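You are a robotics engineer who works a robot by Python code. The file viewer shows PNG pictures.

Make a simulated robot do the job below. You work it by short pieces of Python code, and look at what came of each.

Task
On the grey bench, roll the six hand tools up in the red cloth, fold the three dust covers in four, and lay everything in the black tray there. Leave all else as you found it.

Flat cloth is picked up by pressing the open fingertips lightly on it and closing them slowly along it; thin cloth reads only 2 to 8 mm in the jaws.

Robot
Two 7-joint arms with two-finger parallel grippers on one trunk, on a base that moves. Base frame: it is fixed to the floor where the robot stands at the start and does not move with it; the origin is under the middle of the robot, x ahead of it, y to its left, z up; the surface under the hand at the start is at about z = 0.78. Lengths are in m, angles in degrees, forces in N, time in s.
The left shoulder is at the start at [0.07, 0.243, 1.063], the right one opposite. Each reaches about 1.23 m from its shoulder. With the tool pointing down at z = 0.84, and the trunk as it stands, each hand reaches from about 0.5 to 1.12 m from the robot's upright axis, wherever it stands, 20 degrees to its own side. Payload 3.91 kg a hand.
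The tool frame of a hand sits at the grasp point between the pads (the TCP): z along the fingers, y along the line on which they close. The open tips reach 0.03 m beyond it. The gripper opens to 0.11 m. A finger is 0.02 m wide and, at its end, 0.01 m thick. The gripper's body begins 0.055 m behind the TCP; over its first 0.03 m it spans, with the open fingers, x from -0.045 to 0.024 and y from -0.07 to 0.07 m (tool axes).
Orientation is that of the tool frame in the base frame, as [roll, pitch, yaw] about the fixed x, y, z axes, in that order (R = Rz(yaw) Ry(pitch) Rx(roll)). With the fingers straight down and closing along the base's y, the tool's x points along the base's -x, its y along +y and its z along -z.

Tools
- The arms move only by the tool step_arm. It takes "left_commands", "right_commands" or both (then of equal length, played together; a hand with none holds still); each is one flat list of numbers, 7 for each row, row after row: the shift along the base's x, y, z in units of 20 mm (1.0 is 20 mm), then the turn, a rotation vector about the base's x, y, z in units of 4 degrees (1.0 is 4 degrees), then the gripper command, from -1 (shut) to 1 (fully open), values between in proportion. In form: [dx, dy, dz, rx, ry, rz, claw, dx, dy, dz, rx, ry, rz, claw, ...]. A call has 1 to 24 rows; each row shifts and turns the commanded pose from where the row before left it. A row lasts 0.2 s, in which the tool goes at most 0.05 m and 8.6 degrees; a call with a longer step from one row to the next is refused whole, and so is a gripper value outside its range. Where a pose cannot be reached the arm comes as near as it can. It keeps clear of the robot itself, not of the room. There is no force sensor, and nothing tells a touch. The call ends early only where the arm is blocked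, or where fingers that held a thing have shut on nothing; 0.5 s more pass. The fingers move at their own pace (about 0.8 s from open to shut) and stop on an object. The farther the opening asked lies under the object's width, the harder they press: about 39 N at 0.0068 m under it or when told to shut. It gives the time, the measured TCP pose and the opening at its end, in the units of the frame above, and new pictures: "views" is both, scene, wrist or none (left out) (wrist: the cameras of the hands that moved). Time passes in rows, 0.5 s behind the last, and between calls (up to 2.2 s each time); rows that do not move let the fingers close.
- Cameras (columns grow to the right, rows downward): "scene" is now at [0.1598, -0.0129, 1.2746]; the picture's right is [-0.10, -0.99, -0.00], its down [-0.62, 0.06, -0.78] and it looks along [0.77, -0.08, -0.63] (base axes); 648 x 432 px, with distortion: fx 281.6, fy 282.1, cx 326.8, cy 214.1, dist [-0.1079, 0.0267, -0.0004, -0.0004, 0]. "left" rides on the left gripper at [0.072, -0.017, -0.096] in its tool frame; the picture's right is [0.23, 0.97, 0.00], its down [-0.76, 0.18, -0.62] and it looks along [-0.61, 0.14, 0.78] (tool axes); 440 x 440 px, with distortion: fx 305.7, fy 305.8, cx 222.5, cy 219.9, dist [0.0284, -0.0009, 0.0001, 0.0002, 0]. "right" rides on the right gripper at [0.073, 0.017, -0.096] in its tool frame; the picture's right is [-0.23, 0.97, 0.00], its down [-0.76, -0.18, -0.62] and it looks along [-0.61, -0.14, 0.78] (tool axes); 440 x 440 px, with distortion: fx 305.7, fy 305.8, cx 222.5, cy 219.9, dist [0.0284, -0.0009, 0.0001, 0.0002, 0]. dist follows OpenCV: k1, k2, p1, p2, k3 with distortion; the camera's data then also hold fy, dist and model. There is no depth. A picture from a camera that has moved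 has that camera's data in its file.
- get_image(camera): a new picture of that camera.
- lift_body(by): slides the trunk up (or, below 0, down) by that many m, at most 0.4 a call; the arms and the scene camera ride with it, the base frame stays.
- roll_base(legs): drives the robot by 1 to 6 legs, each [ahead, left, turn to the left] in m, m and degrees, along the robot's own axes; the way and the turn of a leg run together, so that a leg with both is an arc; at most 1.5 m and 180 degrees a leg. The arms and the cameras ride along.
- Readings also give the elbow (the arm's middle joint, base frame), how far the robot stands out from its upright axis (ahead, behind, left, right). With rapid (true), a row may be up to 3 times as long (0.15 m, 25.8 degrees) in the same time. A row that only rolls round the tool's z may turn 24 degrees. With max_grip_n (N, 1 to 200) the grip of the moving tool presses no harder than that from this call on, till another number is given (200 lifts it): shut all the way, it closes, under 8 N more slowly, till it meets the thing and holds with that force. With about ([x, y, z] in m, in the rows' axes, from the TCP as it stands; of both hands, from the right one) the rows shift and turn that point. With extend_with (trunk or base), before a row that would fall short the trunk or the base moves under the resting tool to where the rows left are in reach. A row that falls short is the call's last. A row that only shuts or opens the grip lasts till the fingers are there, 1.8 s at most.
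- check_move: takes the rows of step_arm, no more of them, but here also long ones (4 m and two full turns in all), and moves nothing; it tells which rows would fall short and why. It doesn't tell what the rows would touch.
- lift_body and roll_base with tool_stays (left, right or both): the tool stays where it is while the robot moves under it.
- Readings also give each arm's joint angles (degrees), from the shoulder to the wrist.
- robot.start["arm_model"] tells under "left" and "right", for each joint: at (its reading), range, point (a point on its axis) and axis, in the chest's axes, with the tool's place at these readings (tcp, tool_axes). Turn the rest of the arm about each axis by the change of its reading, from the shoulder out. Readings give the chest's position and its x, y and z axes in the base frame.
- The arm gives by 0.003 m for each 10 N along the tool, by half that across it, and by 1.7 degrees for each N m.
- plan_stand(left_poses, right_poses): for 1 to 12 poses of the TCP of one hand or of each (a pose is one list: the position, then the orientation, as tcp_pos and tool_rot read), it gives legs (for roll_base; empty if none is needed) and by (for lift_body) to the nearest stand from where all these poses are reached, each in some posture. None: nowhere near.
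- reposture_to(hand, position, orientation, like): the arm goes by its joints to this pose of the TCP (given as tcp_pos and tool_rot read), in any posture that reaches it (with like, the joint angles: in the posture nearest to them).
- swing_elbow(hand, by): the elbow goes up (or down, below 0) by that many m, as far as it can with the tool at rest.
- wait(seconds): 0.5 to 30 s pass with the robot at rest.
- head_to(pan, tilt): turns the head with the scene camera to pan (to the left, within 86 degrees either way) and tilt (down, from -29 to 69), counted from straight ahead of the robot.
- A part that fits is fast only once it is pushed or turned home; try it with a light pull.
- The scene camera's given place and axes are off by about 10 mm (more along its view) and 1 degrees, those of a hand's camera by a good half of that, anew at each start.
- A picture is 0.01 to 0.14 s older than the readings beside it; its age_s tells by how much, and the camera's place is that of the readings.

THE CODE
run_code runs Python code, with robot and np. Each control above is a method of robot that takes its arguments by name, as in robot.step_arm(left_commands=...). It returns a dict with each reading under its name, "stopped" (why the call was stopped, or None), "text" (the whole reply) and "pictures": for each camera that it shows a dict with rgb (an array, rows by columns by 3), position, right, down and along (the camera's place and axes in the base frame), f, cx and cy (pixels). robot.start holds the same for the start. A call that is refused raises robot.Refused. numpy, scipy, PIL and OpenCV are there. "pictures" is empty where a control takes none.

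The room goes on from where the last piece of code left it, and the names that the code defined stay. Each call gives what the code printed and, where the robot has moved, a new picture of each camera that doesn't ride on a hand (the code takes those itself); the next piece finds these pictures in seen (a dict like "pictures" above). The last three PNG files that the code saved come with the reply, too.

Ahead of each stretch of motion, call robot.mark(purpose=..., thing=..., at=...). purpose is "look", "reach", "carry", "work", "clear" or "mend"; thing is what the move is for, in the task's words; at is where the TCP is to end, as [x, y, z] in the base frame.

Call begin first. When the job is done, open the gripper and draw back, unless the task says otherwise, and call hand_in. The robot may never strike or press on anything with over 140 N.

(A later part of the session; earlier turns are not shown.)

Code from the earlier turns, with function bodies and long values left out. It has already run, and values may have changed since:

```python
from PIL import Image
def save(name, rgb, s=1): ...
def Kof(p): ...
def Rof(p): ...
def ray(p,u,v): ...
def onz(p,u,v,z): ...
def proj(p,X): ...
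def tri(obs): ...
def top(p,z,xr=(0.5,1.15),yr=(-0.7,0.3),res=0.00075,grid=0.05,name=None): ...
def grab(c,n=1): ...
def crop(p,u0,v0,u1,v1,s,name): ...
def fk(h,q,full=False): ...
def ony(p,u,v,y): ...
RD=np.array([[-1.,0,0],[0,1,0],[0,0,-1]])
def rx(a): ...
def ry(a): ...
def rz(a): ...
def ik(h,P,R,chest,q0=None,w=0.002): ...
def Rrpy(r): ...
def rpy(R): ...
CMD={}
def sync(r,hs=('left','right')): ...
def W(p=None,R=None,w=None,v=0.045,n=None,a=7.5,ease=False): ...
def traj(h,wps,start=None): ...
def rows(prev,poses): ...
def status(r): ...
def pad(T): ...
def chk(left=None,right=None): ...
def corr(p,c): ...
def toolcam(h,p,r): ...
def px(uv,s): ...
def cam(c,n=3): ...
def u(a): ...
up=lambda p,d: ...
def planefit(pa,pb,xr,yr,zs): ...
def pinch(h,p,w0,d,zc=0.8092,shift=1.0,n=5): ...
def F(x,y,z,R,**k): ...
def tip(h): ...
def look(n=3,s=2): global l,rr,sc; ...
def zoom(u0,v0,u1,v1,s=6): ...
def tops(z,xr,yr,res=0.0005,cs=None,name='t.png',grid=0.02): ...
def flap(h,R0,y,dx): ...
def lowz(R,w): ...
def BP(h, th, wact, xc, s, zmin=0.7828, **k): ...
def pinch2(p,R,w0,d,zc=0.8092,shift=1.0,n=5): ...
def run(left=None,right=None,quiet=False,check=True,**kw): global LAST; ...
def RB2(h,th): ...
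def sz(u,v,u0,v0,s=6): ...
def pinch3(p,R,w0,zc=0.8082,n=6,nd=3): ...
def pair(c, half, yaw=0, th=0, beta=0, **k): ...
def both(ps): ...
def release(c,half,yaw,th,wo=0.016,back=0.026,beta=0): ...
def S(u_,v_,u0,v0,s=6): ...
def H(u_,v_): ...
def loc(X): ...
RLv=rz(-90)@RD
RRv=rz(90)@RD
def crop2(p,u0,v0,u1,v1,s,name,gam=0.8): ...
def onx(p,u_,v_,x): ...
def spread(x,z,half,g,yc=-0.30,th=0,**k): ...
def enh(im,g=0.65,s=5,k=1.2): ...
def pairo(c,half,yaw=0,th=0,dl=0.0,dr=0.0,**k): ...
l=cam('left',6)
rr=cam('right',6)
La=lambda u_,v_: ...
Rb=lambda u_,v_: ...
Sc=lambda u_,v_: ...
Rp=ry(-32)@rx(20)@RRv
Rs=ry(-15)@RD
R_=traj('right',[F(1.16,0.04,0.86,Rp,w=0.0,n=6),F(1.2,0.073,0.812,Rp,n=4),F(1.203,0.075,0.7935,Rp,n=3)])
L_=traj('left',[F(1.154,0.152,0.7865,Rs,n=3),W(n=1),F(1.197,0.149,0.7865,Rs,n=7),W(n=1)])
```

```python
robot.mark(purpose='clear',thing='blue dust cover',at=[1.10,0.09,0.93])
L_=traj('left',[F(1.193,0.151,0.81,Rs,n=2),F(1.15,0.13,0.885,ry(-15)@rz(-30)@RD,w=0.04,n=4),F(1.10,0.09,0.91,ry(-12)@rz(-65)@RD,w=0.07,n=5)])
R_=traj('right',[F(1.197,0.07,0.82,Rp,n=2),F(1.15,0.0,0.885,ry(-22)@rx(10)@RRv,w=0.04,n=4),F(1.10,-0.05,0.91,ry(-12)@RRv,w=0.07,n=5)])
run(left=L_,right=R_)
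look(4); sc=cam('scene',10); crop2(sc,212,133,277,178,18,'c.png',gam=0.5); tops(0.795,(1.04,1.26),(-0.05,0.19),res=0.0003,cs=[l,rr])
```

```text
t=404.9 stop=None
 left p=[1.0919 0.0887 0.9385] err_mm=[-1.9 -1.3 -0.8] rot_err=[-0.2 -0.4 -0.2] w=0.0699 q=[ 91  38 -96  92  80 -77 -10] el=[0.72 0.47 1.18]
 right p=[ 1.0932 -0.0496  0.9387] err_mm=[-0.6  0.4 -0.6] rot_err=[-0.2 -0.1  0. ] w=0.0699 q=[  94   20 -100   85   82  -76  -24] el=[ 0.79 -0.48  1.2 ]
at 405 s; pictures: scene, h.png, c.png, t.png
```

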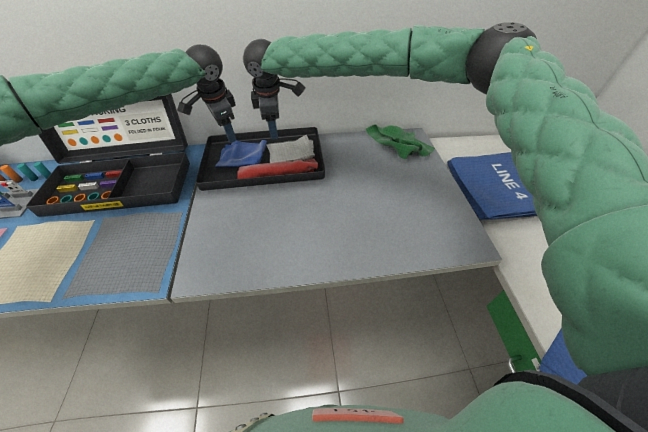

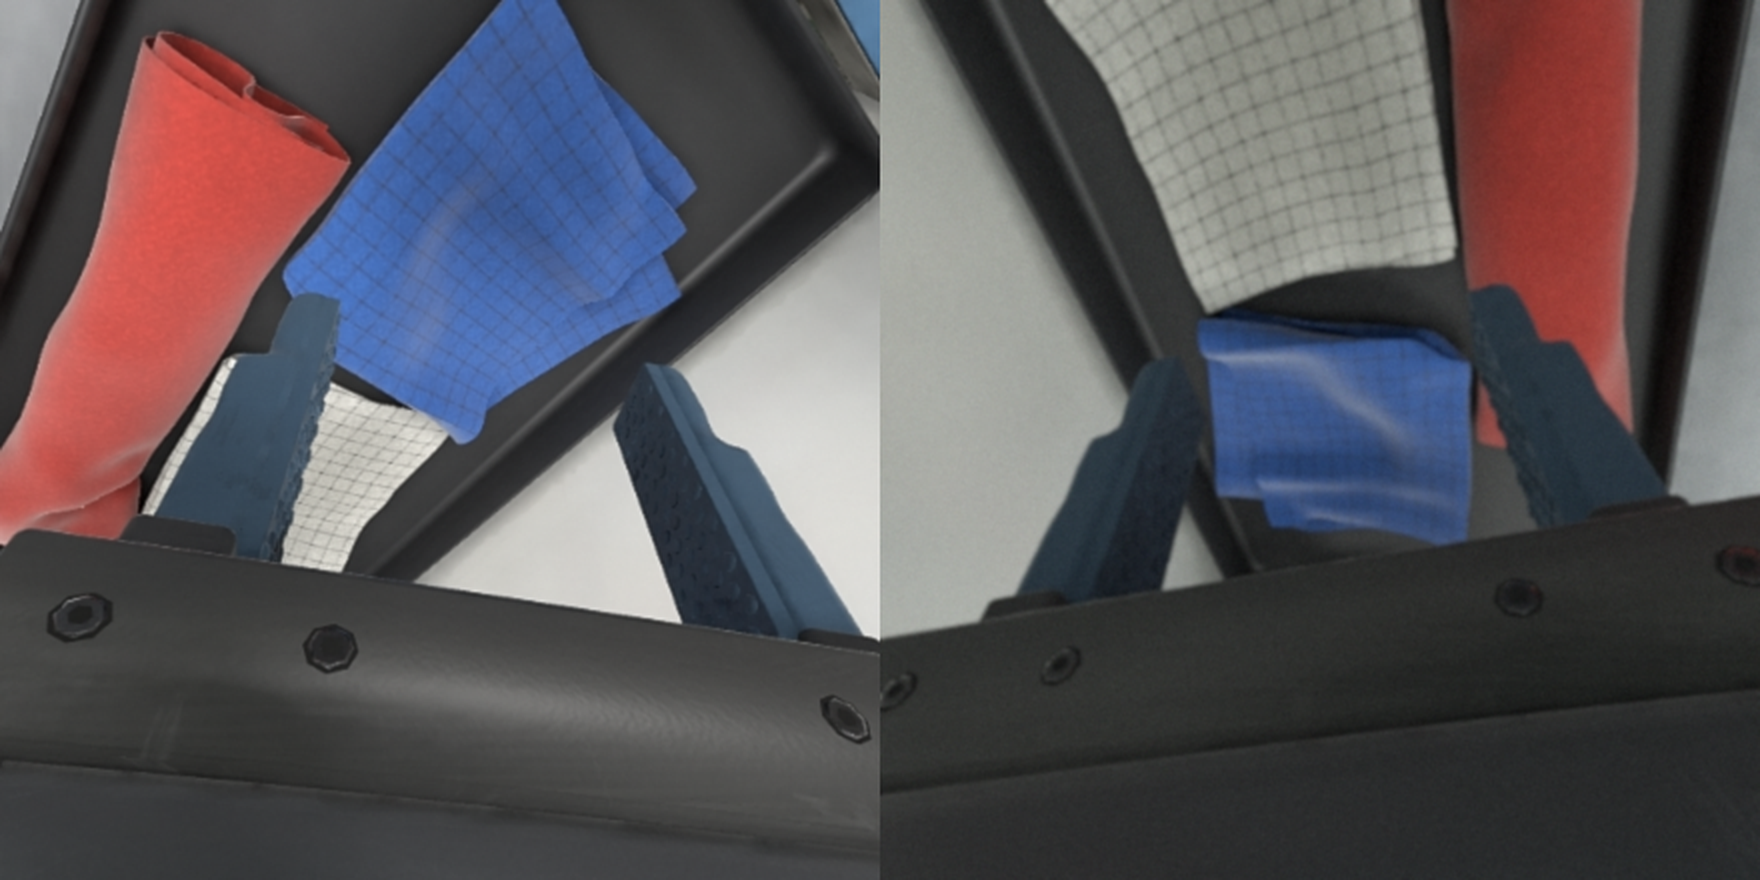

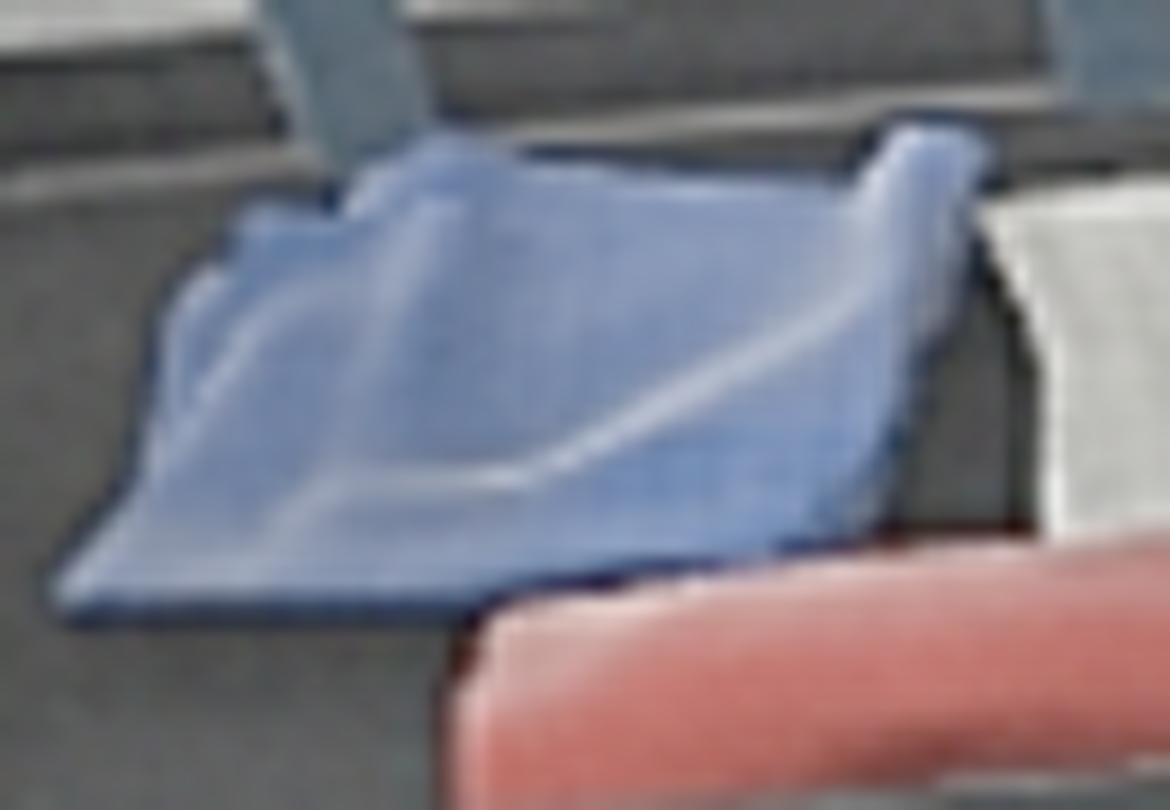

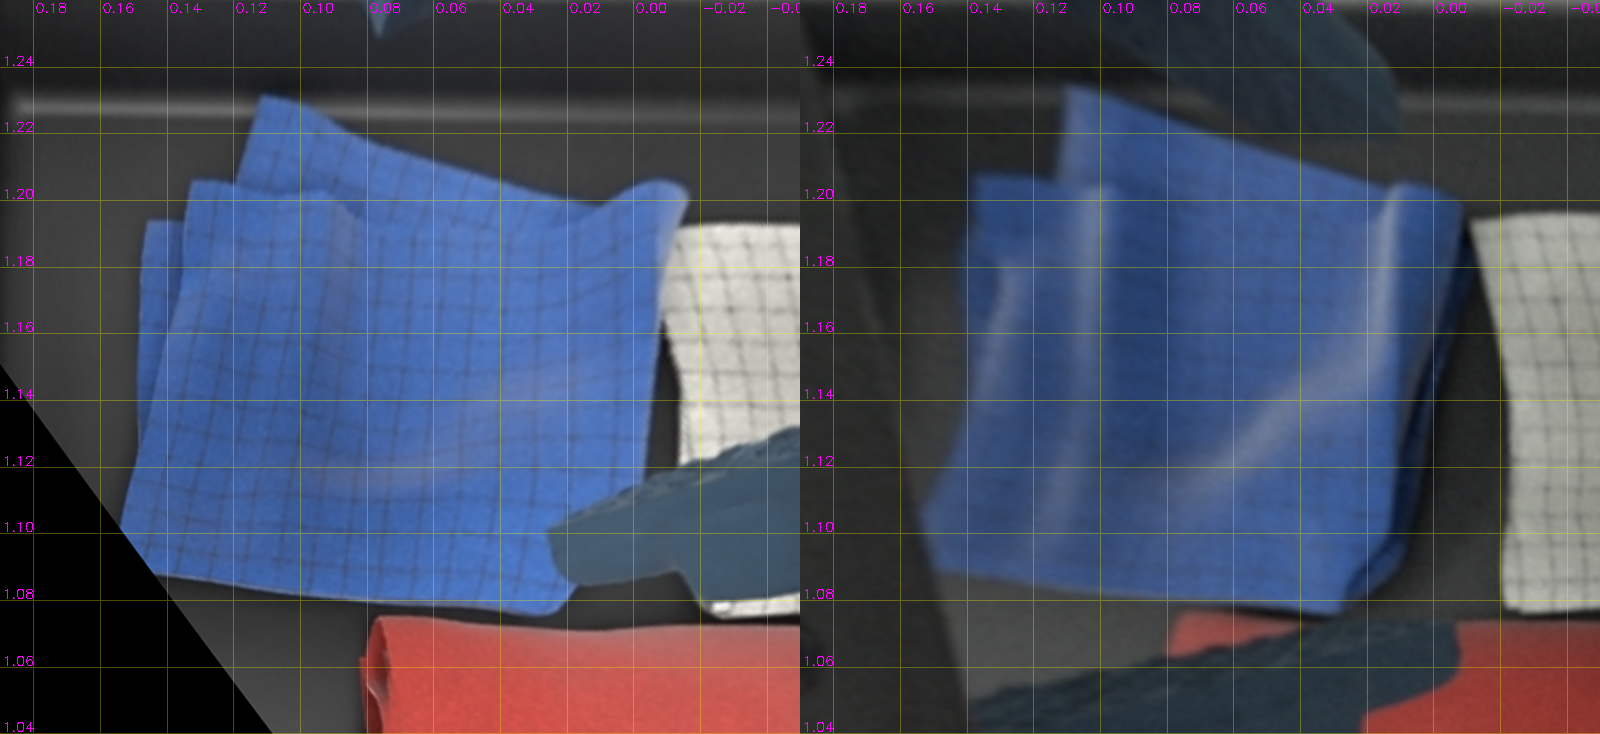

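```python
robot.mark(purpose='reach',thing='green dust cover',at=[1.09,-0.56,0.81])
L_=traj('left',[F(1.07,-0.15,0.925,RLv,n=6),F(1.07,-0.38,0.92,RLv,n=6)])
R_=traj('right',[F(1.08,-0.30,0.925,RRv,n=6),F(1.09,-0.54,0.92,RRv,n=6)])
run(left=L_,right=R_)
look(4)
```

```text
t=408.6 stop=None
 left p=[ 1.0688 -0.3816  0.949 ] err_mm=[-1.2 -1.6 -1. ] rot_err=[-0.2 -0.   0.1] w=0.0699 q=[ 90  -8 -94  56  92 -86 -26] el=[0.8  0.05 1.18]
 right p=[ 1.0895 -0.5396  0.9488] err_mm=[-0.5  0.4 -1.2] rot_err=[0.1 0.1 0.2] w=0.0699 q=[  94   54 -100   82   93  -84  -62] el=[ 0.62 -0.74  1.2 ]
at 409 s; pictures: scene, h.png
```

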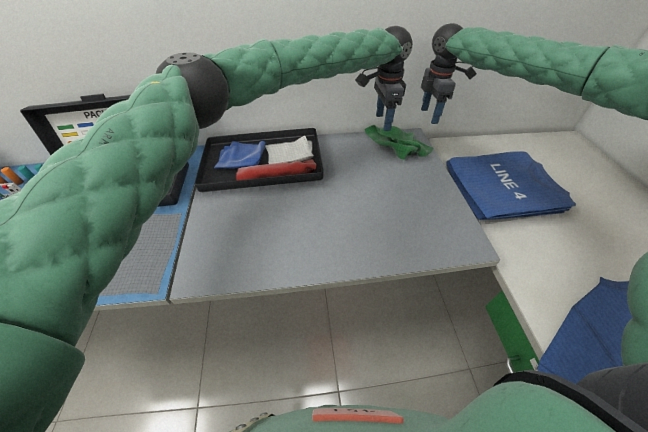

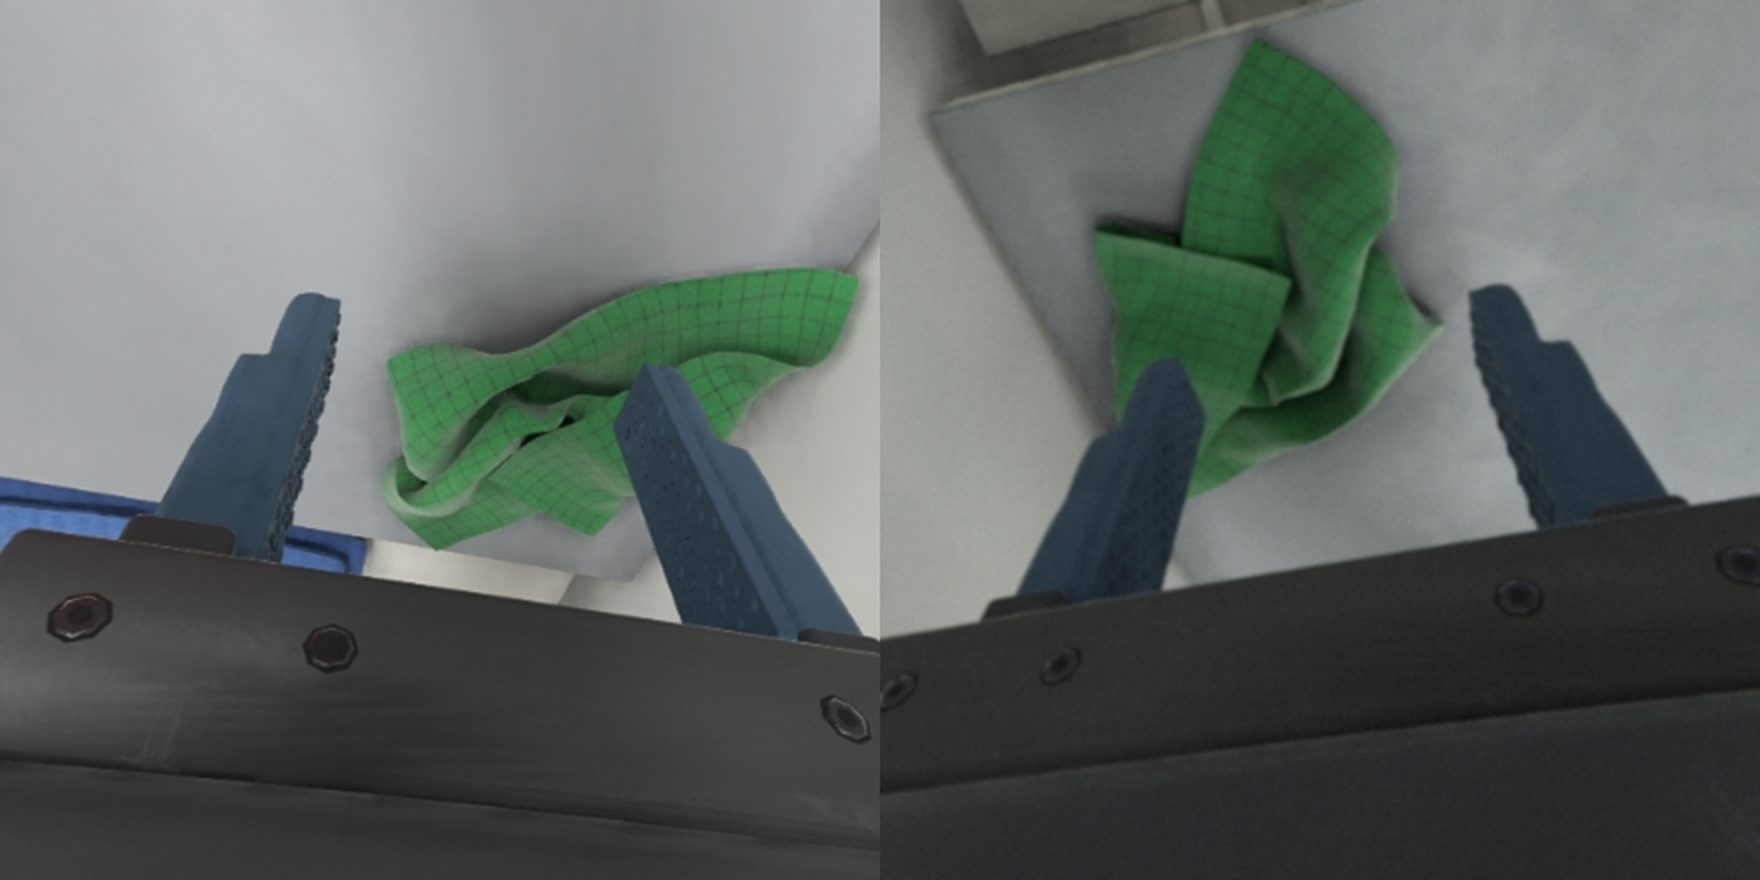

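```python
l=cam('left',8); rr=cam('right',8); sc=cam('scene',10)
crop2(l,180,120,440,290,6,'a.png',gam=0.7); crop2(rr,90,10,300,260,5,'b.png',gam=0.6); crop2(sc,358,115,438,165,16,'c.png',gam=0.7)
```

```text
at 409 s; pictures: a.png, b.png, c.png
```

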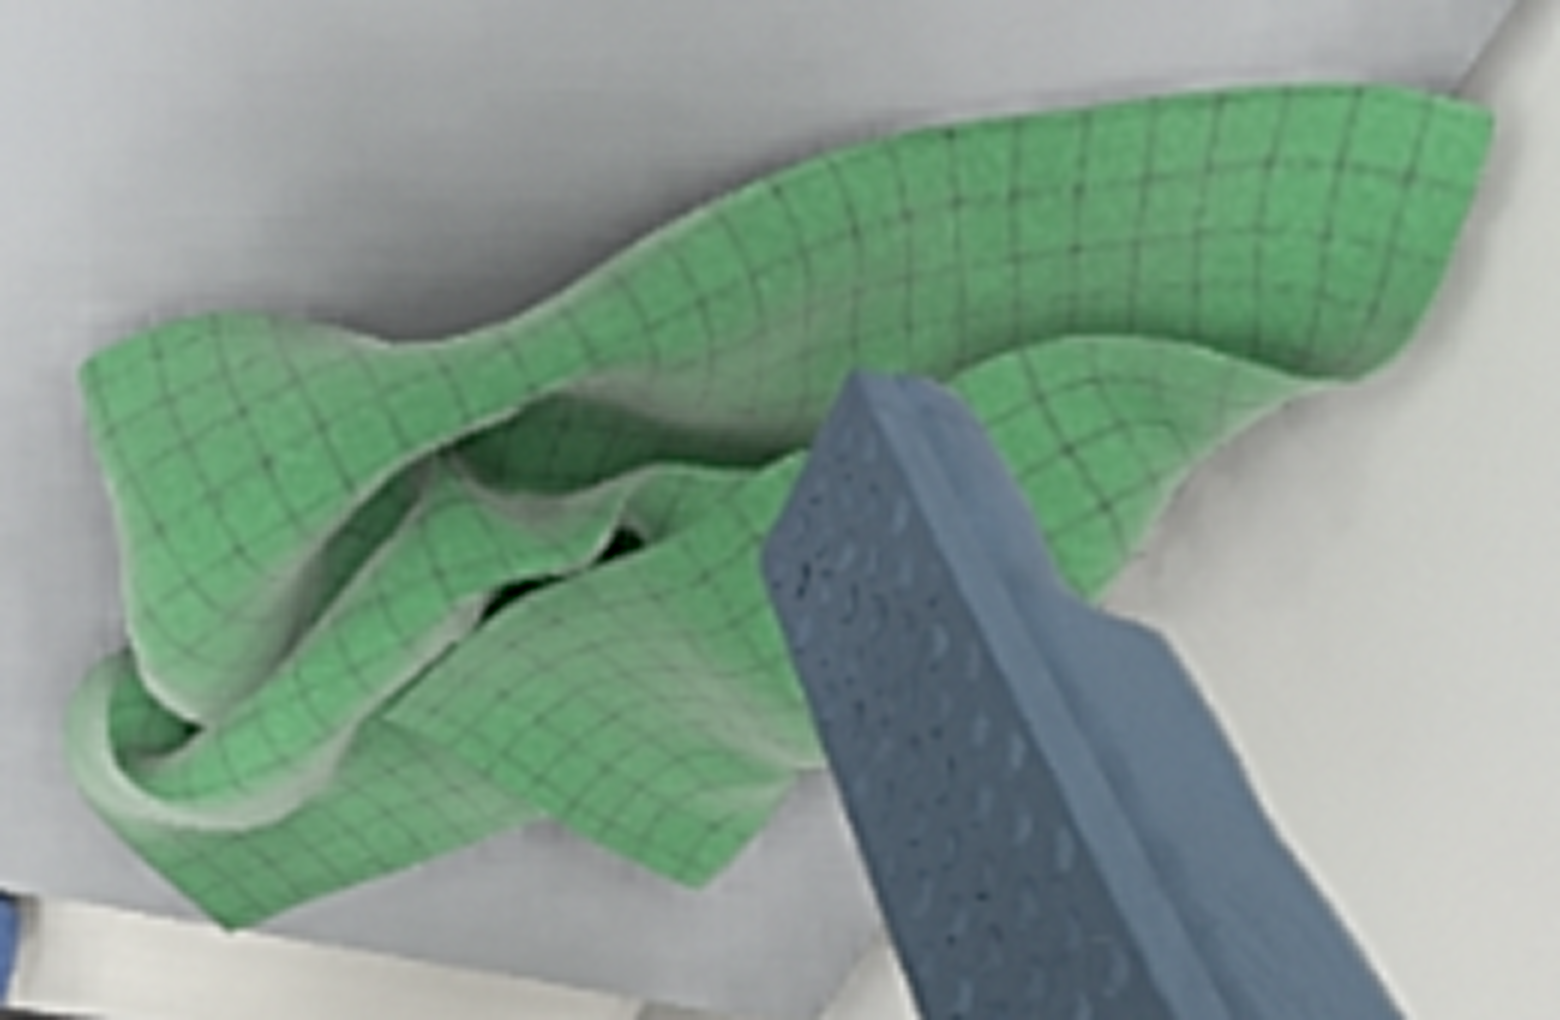

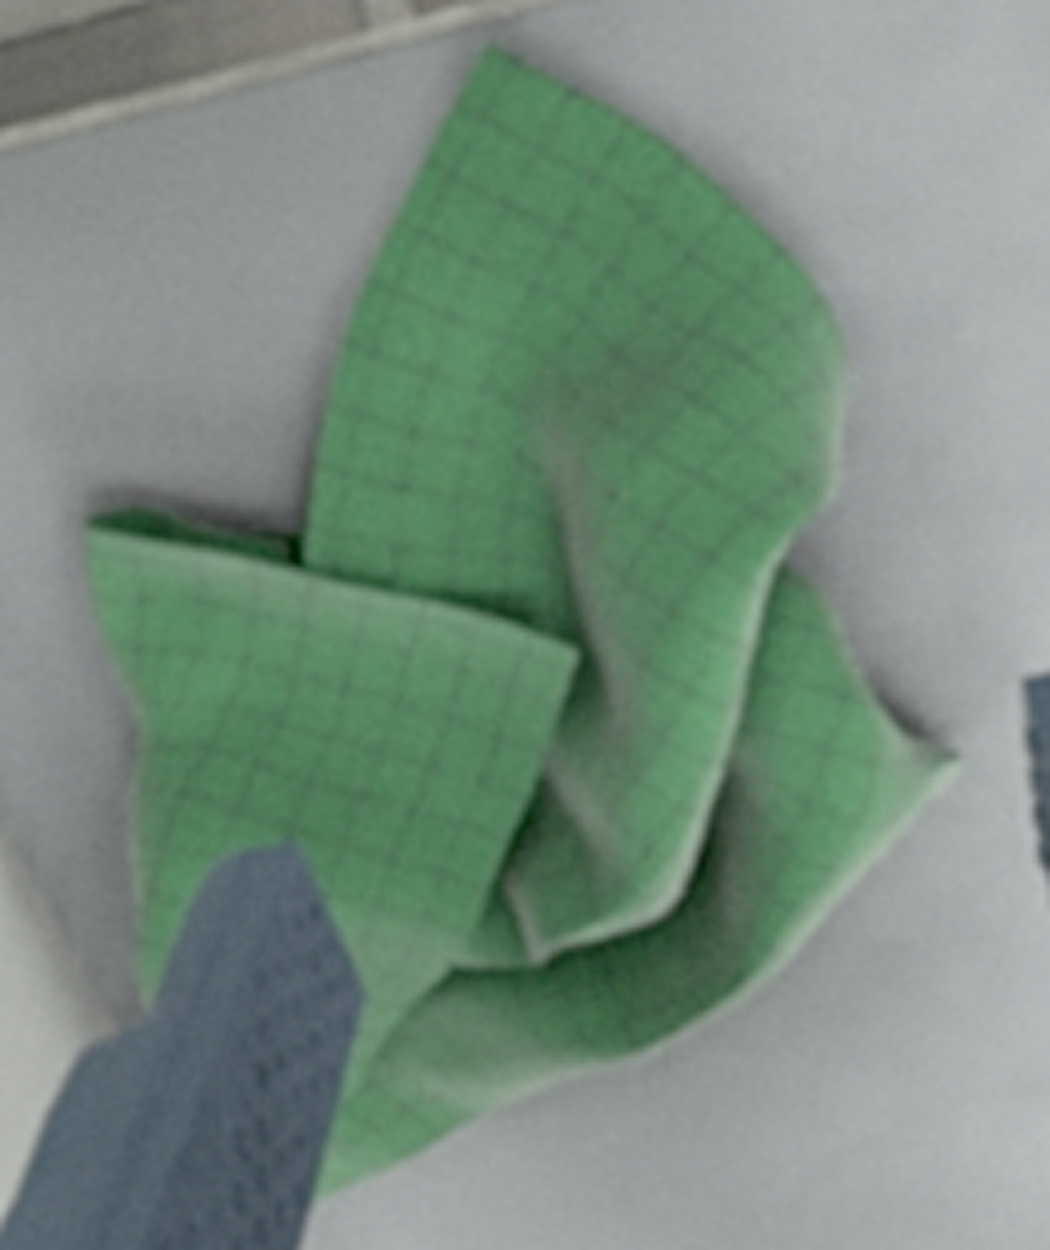

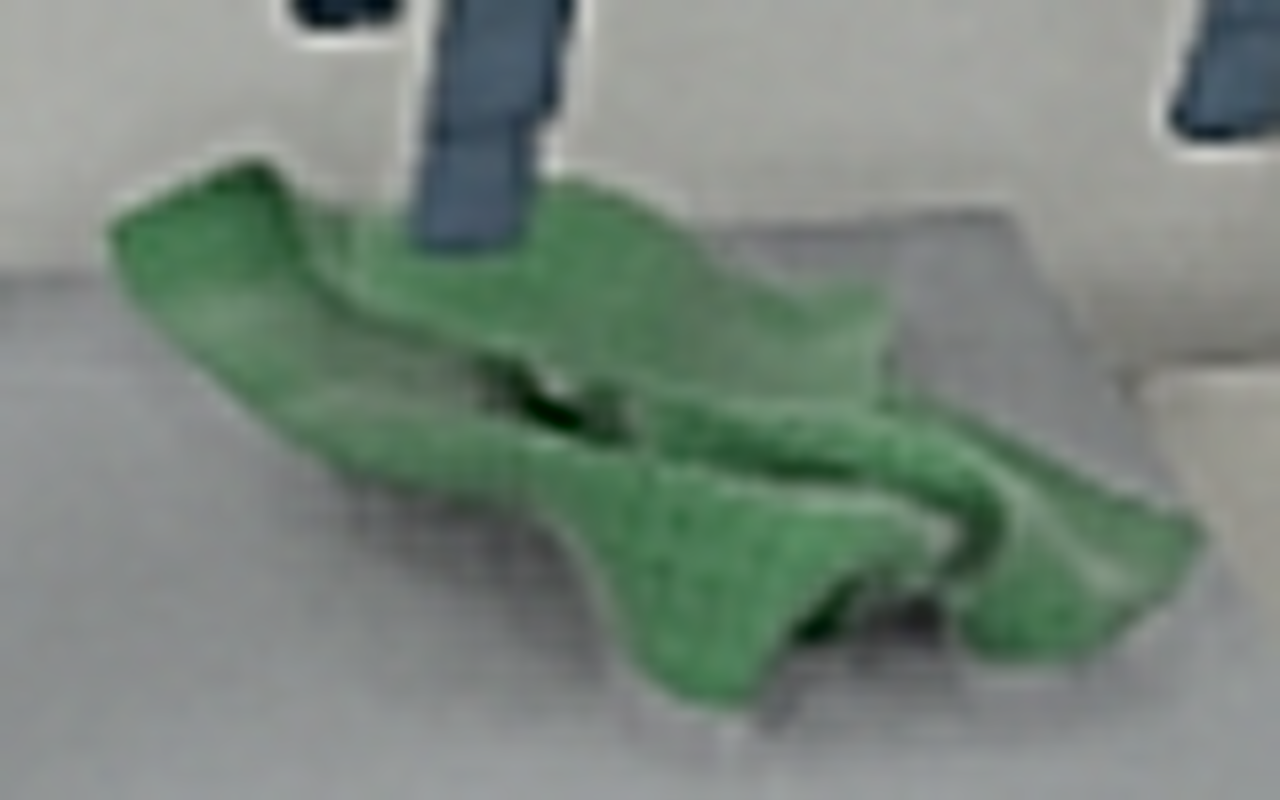

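```python
La=lambda u_,v_:(l,*S(u_,v_,180,120,6)); Rb=lambda u_,v_:(rr,*S(u_,v_,90,10,5)); Sc=lambda u_,v_:(sc,*S(u_,v_,358,115,16))
for nm,ob in [('P',[La(82,368),Rb(960,760)]),('P3',[La(82,368),Rb(960,760),Sc(735,705)]),('R',[La(232,930),Rb(490,45),Sc(1200,535)]),('S',[La(385,718),Rb(578,652)]),('Q',[La(1492,110),Sc(112,232)]),('Sfold',[La(700,888),Rb(90,525),Sc(885,292)]),('P-R fold',[La(150,680),Rb(790,570)]),('PQ1',[La(230,312),Sc(640,665)]),('PQ2',[La(410,345),Sc(565,530)]),('R side',[La(68,730),Rb(843,380),Sc(1010,658)])]:
    X,res=tri(ob); print(nm,X.round(4),np.round(res,4))
a_=top(l,0.786,(1.02,1.14),(-0.54,-0.42),res=0.00018,grid=0.02)[:660,:660]; b_=top(rr,0.784,(1.02,1.16),(-0.61,-0.44),res=0.00021,grid=0.02)[:660]
Image.fromarray(enh(np.hstack([a_,b_]),0.75,5,0.6)).save('t.png')
```

```text
P [ 1.0487 -0.4675  0.7857] [0.0007 0.0007]
P3 [ 1.0491 -0.4668  0.7864] [0.0011 0.0009 0.0012]
R [ 1.1025 -0.5965  0.7812] [0.002  0.0008 0.0023]
S [ 1.1114 -0.5138  0.8047] [0.0003 0.0003]
Q [ 1.2396 -0.3774  0.7882] [0. 0.]
Sfold [ 1.1864 -0.5496  0.7935] [0.0019 0.0008 0.0021]
P-R fold [ 1.072  -0.518   0.8007] [0.0022 0.0022]
PQ1 [ 1.0695 -0.4525  0.7837] [0.0005 0.0005]
PQ2 [ 1.0956 -0.4416  0.801 ] [0.0011 0.0011]
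R side [ 1.0599 -0.5386  0.7865] [0.0056 0.0024 0.0071]
at 409 s; pictures: t.png
```

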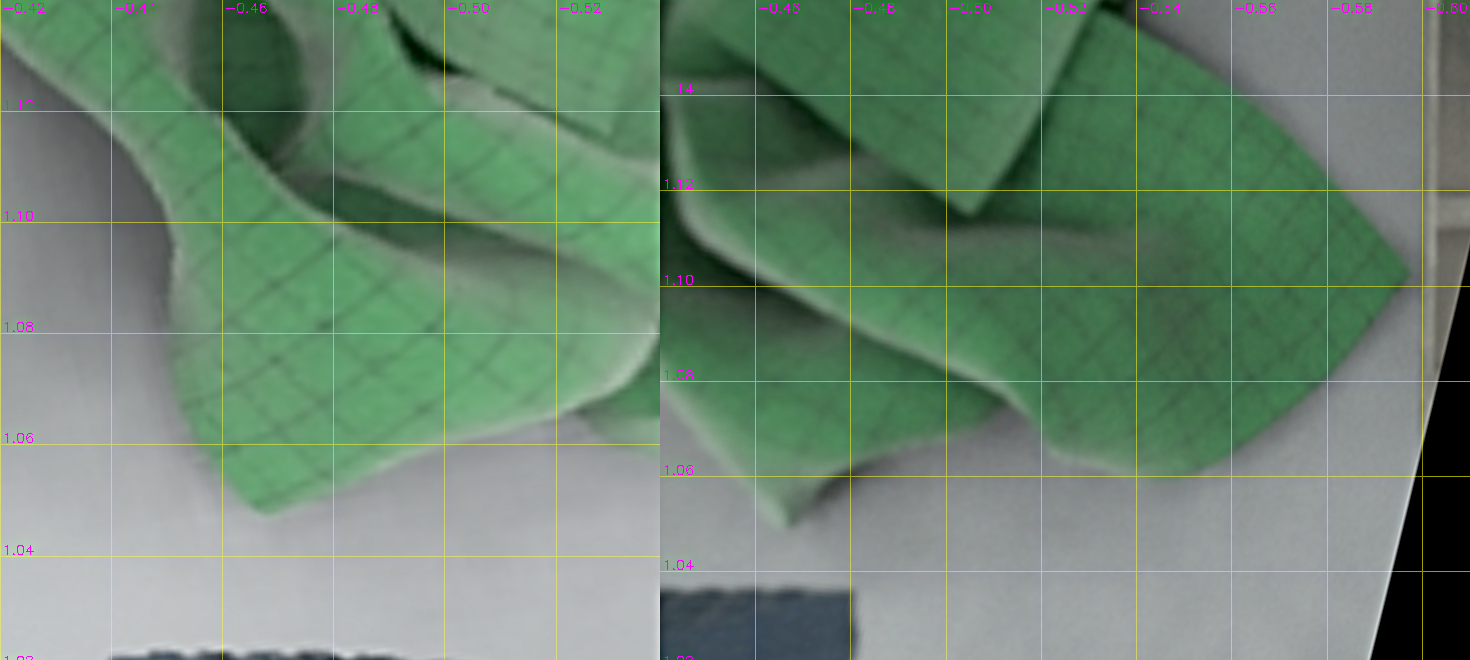

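```python
RP=rz(-15)@RD; RRr=rz(88)@RD
pP=[1.078,-0.4755]
L_=traj('left',[F(1.07,-0.45,0.87,rz(-30)@RD,w=0.04,n=8),F(*pP,0.835,RP,w=0.034,n=3)]+pinch3(pP,RP,0.034,zc=0.8072,n=5,nd=3)[:2])
R_=traj('right',[F(1.105,-0.615,0.885,RRr,w=0.034,n=6)])
run(left=L_,right=R_)
look(3)
```

```text
Traceback (most recent call last):
  File "code146", line 5, in <module>
    run(left=L_,right=R_)
    ~~~^^^^^^^^^^^^^^^^^^
  File "code55", line 11, in run
    if 'every row is in reach' not in c['text']: raise RuntimeError('NOT RUN: '+c['text'])
                                                 ^^^^^^^^^^^^^^^^^^^^^^^^^^^^^^^^^^^^^^^^^
RuntimeError: NOT RUN: left hand would fall short: row 10, 11, 12, 13, 14 (row 10: joint 2 at its end (1 is at the shoulder); short by 0.005 m and 2.0 degrees; no clear posture reaches the last pose from here; it does with the base 0.071 m ahead and -0.071 to the left; it does with the tool turned by [-8.0, -29.0, 0.0] degrees about the base axes; with extend_with the robot looks for a place from which the rows are in reach)
at 409 s; pictures: scene
```

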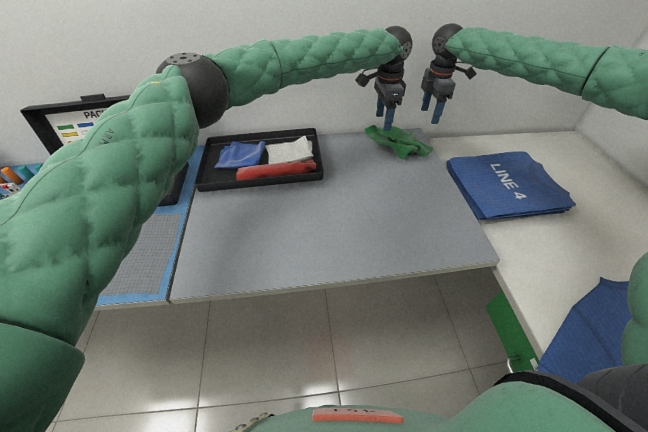

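```python
r=robot.roll_base(legs=[[0.015,-0.08,0]]); print(r['text']); LAST=r
sync(r,['left','right'])
print(CMD['left'][0],CMD['right'][0],CMD['left'][2],CMD['right'][2])
look(4)
print(onz(sc,*proj(sc,[1.0491,-0.4668,0.7864])[0],0.7864))
crop2(sc,330,110,420,170,14,'c.png',gam=0.7)
```

```text
clock: 410.5
left_tcp_pos: [1.0841, -0.4637, 0.9477]
left_tool_rot: [180.0, 0.1, 90.1]
left_width: 0.0699
left_joint angles: [89.9, -7.7, -93.9, 56.1, 91.7, -86.0, -26.4]
left_elbow: [0.814, -0.027, 1.178]
right_tcp_pos: [1.105, -0.6215, 0.9473]
right_tool_rot: [179.8, 0.1, -89.8]
right_width: 0.0699
right_joint angles: [94.5, 53.5, -100.2, 82.0, 93.0, -83.6, -61.9]
right_elbow: [0.636, -0.816, 1.202]
trunk travel left (down, up): [-0.626, 0.314]
robot x, y, heading: [0.2149, -0.1611, -0.1]
stands out: [0.95, 0.27, 0.31, 0.75]
chest position: [0.2285, -0.1695, 1.1806]
chest axes: [[0.9999, 0.003, -0.0124], [-0.0029, 1.0, 0.0064], [0.0124, -0.0064, 0.9999]]
head pan, tilt: [-8.1, 47.9]
[ 1.0841 -0.4637  0.9477] [ 1.105  -0.6215  0.9473] 0.07 0.07
[ 1.04911455 -0.46675419  0.7864    ]
at 411 s; pictures: scene, h.png, c.png
```

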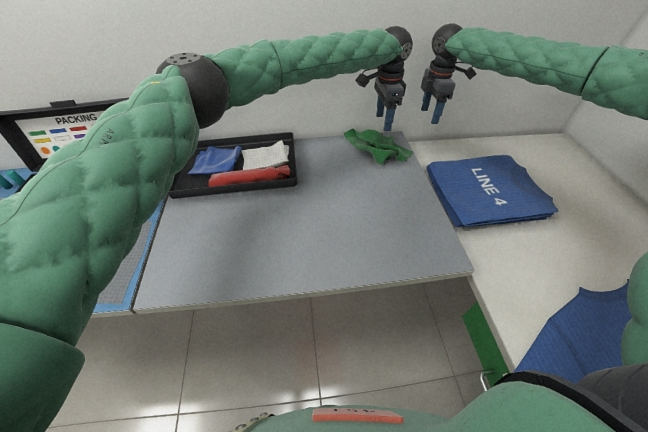

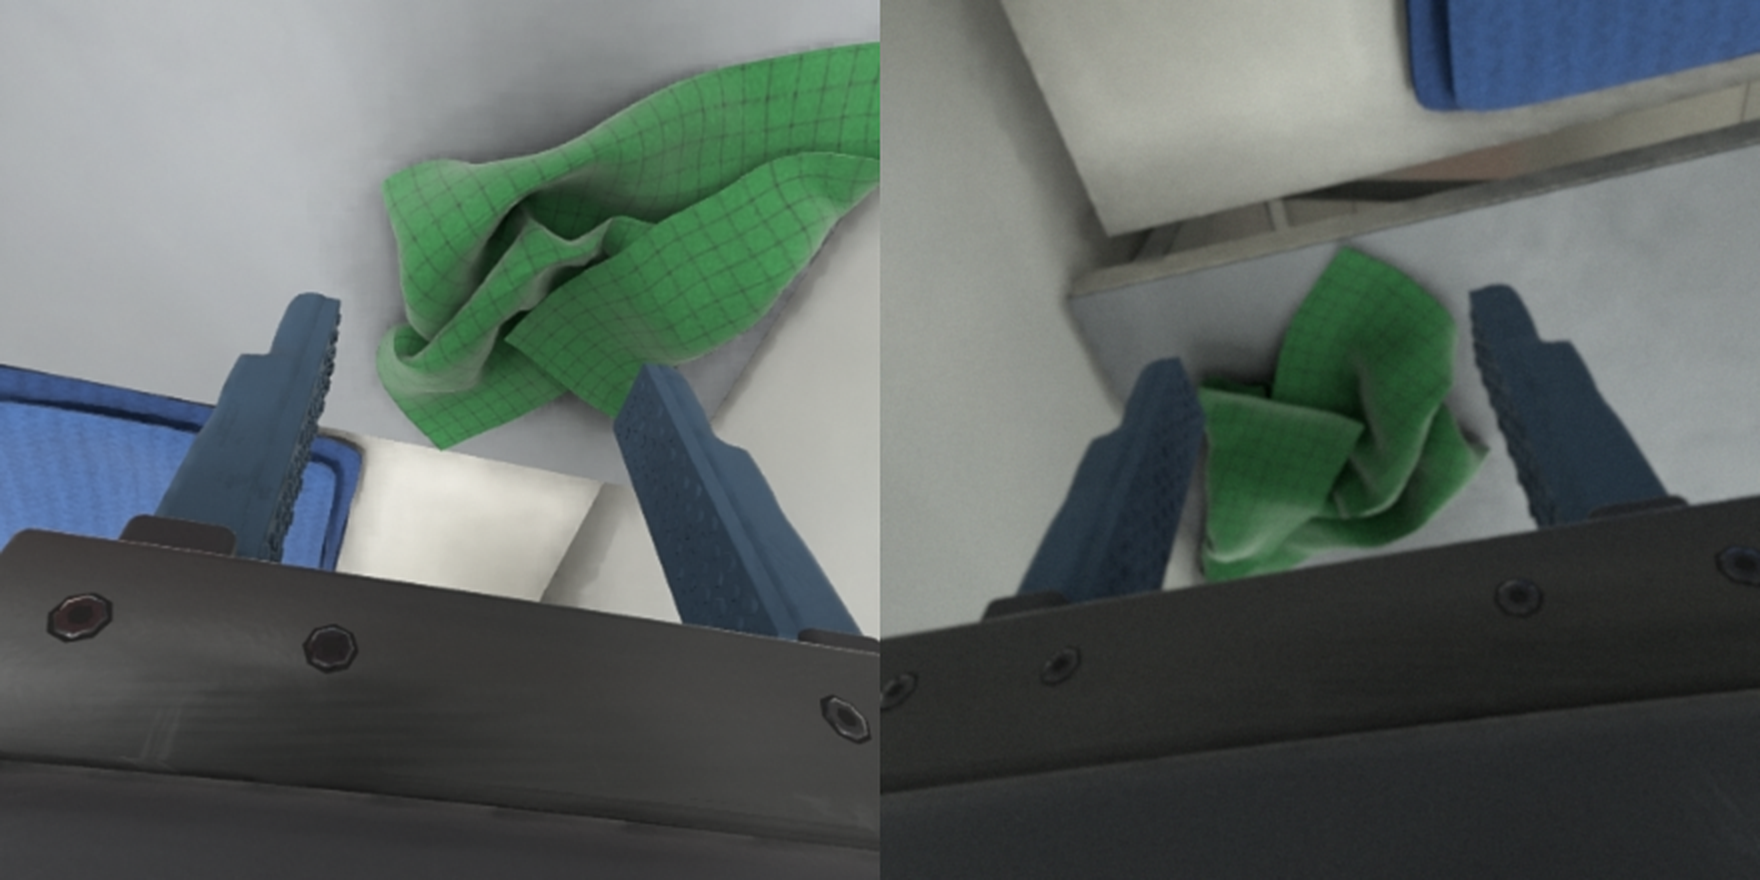

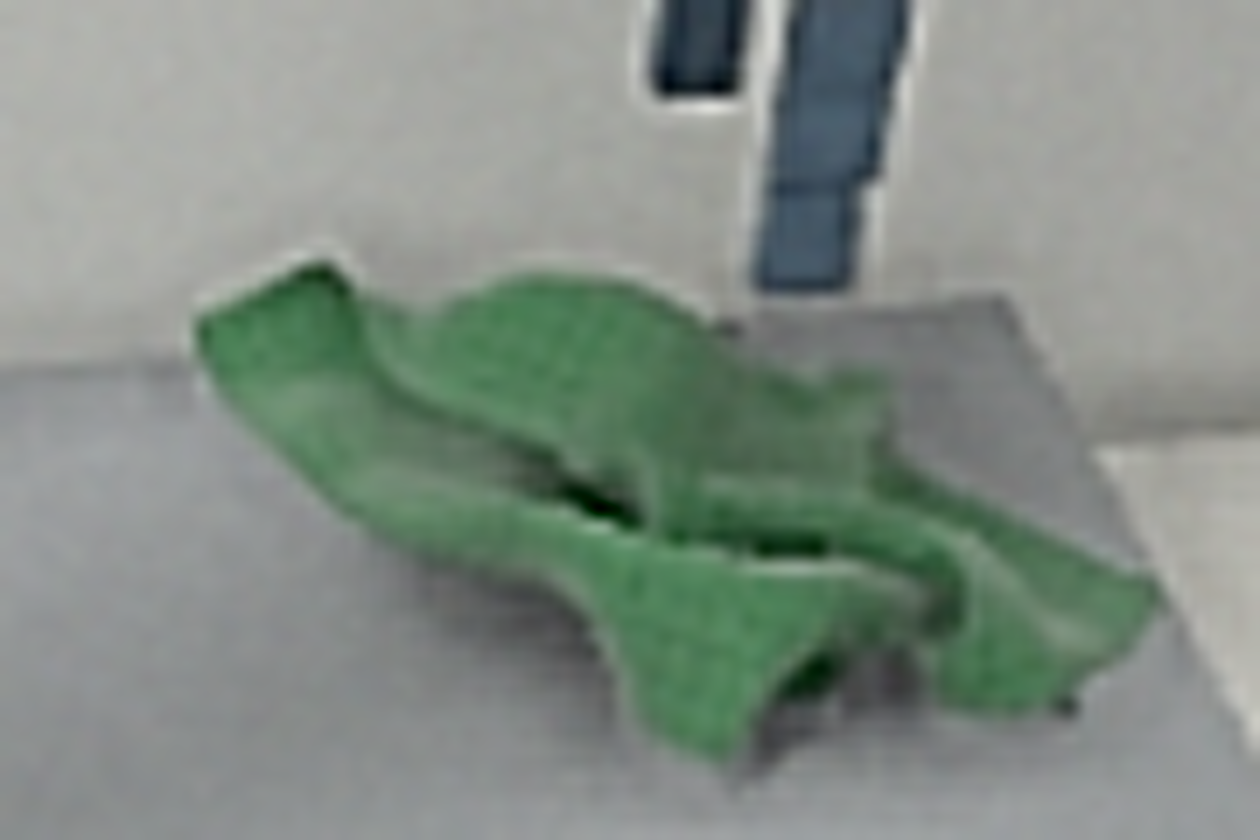

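```python
print(tri([H(385,181),H(1490,452)]), tri([H(443,449),H(1343,247)]))
L_=traj('left',[F(1.075,-0.47,0.865,rz(-30)@RD,w=0.04,n=8),F(*pP,0.835,RP,w=0.034,n=2)]+pinch3(pP,RP,0.034,zc=0.8072,n=5,nd=3)[:2])
R_=traj('right',[F(1.105,-0.612,0.885,RRr,w=0.034,n=6)])
run(left=L_,right=R_)
look(3)
```

```text
(array([ 1.0486201 , -0.46521165,  0.78718441]), [np.float64(3.968551231455374e-05), np.float64(3.9685512314754385e-05)]) (array([ 1.10271581, -0.59677974,  0.78322772]), [np.float64(0.000616401167849778), np.float64(0.000616401167849856)])
t=413.8 stop=None
 left p=[ 1.077  -0.4736  0.8122] err_mm=[-1.   1.9  5. ] rot_err=[-0.  -0.1 -0.1] w=0.0340 q=[ 82 -11 -99  51  88 -79  47] el=[ 0.8  -0.05  1.1 ]
 right p=[ 1.1033 -0.6106  0.9164] err_mm=[-1.7  1.4  1.4] rot_err=[ 0.1 -0.1 -0. ] w=0.0340 q=[  92   53 -100   82   92  -81  -59] el=[ 0.64 -0.81  1.19]
at 414 s; pictures: scene, h.png
```

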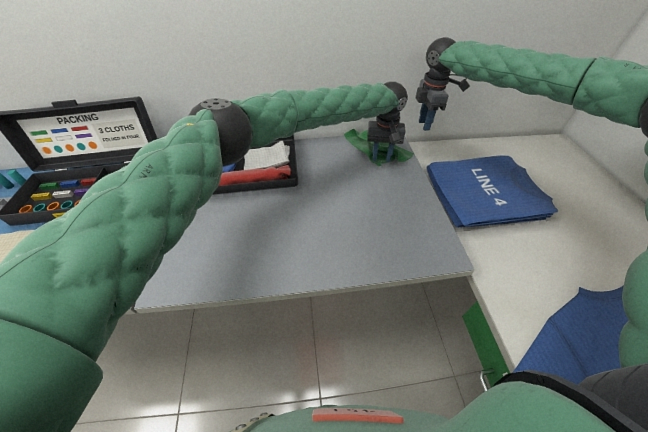

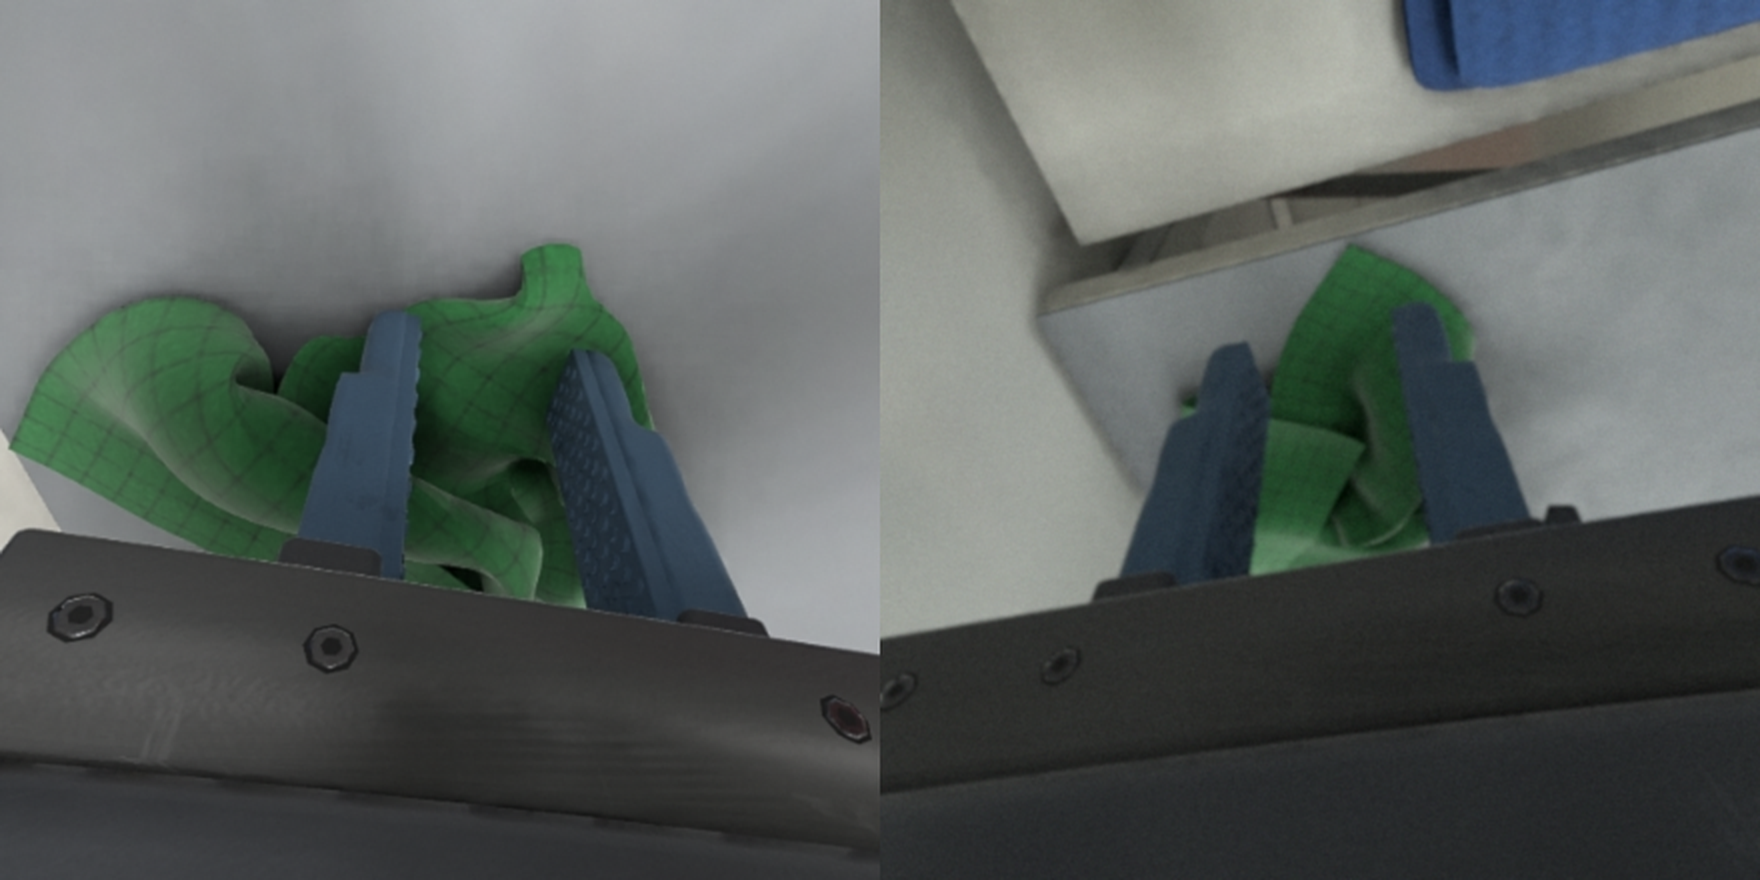

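```python
p=CMD['left'][0].copy(); p[2]=0.8045
run(left=traj('left',[W(p,n=1),W(n=1),W(w=0.008,n=5),W(w=0.0,n=1),W(up(p,0.003),n=1)]))
look(3)
```

```text
t=420.8 stop=None
 left p=[ 1.0771 -0.4745  0.8124] err_mm=[-0.9  1.   4.9] rot_err=[-0.1 -0.2 -0. ] w=0.0027 q=[ 82 -11 -98  51  88 -79  47] el=[ 0.8  -0.05  1.1 ]
 right p=[ 1.1043 -0.611   0.9152] err_mm=[-0.7  1.   0.2] rot_err=[ 0.2 -0.   0. ] w=0.0340 q=[  92   53 -100   82   92  -81  -59] el=[ 0.64 -0.81  1.19]
at 421 s; pictures: scene, h.png
```

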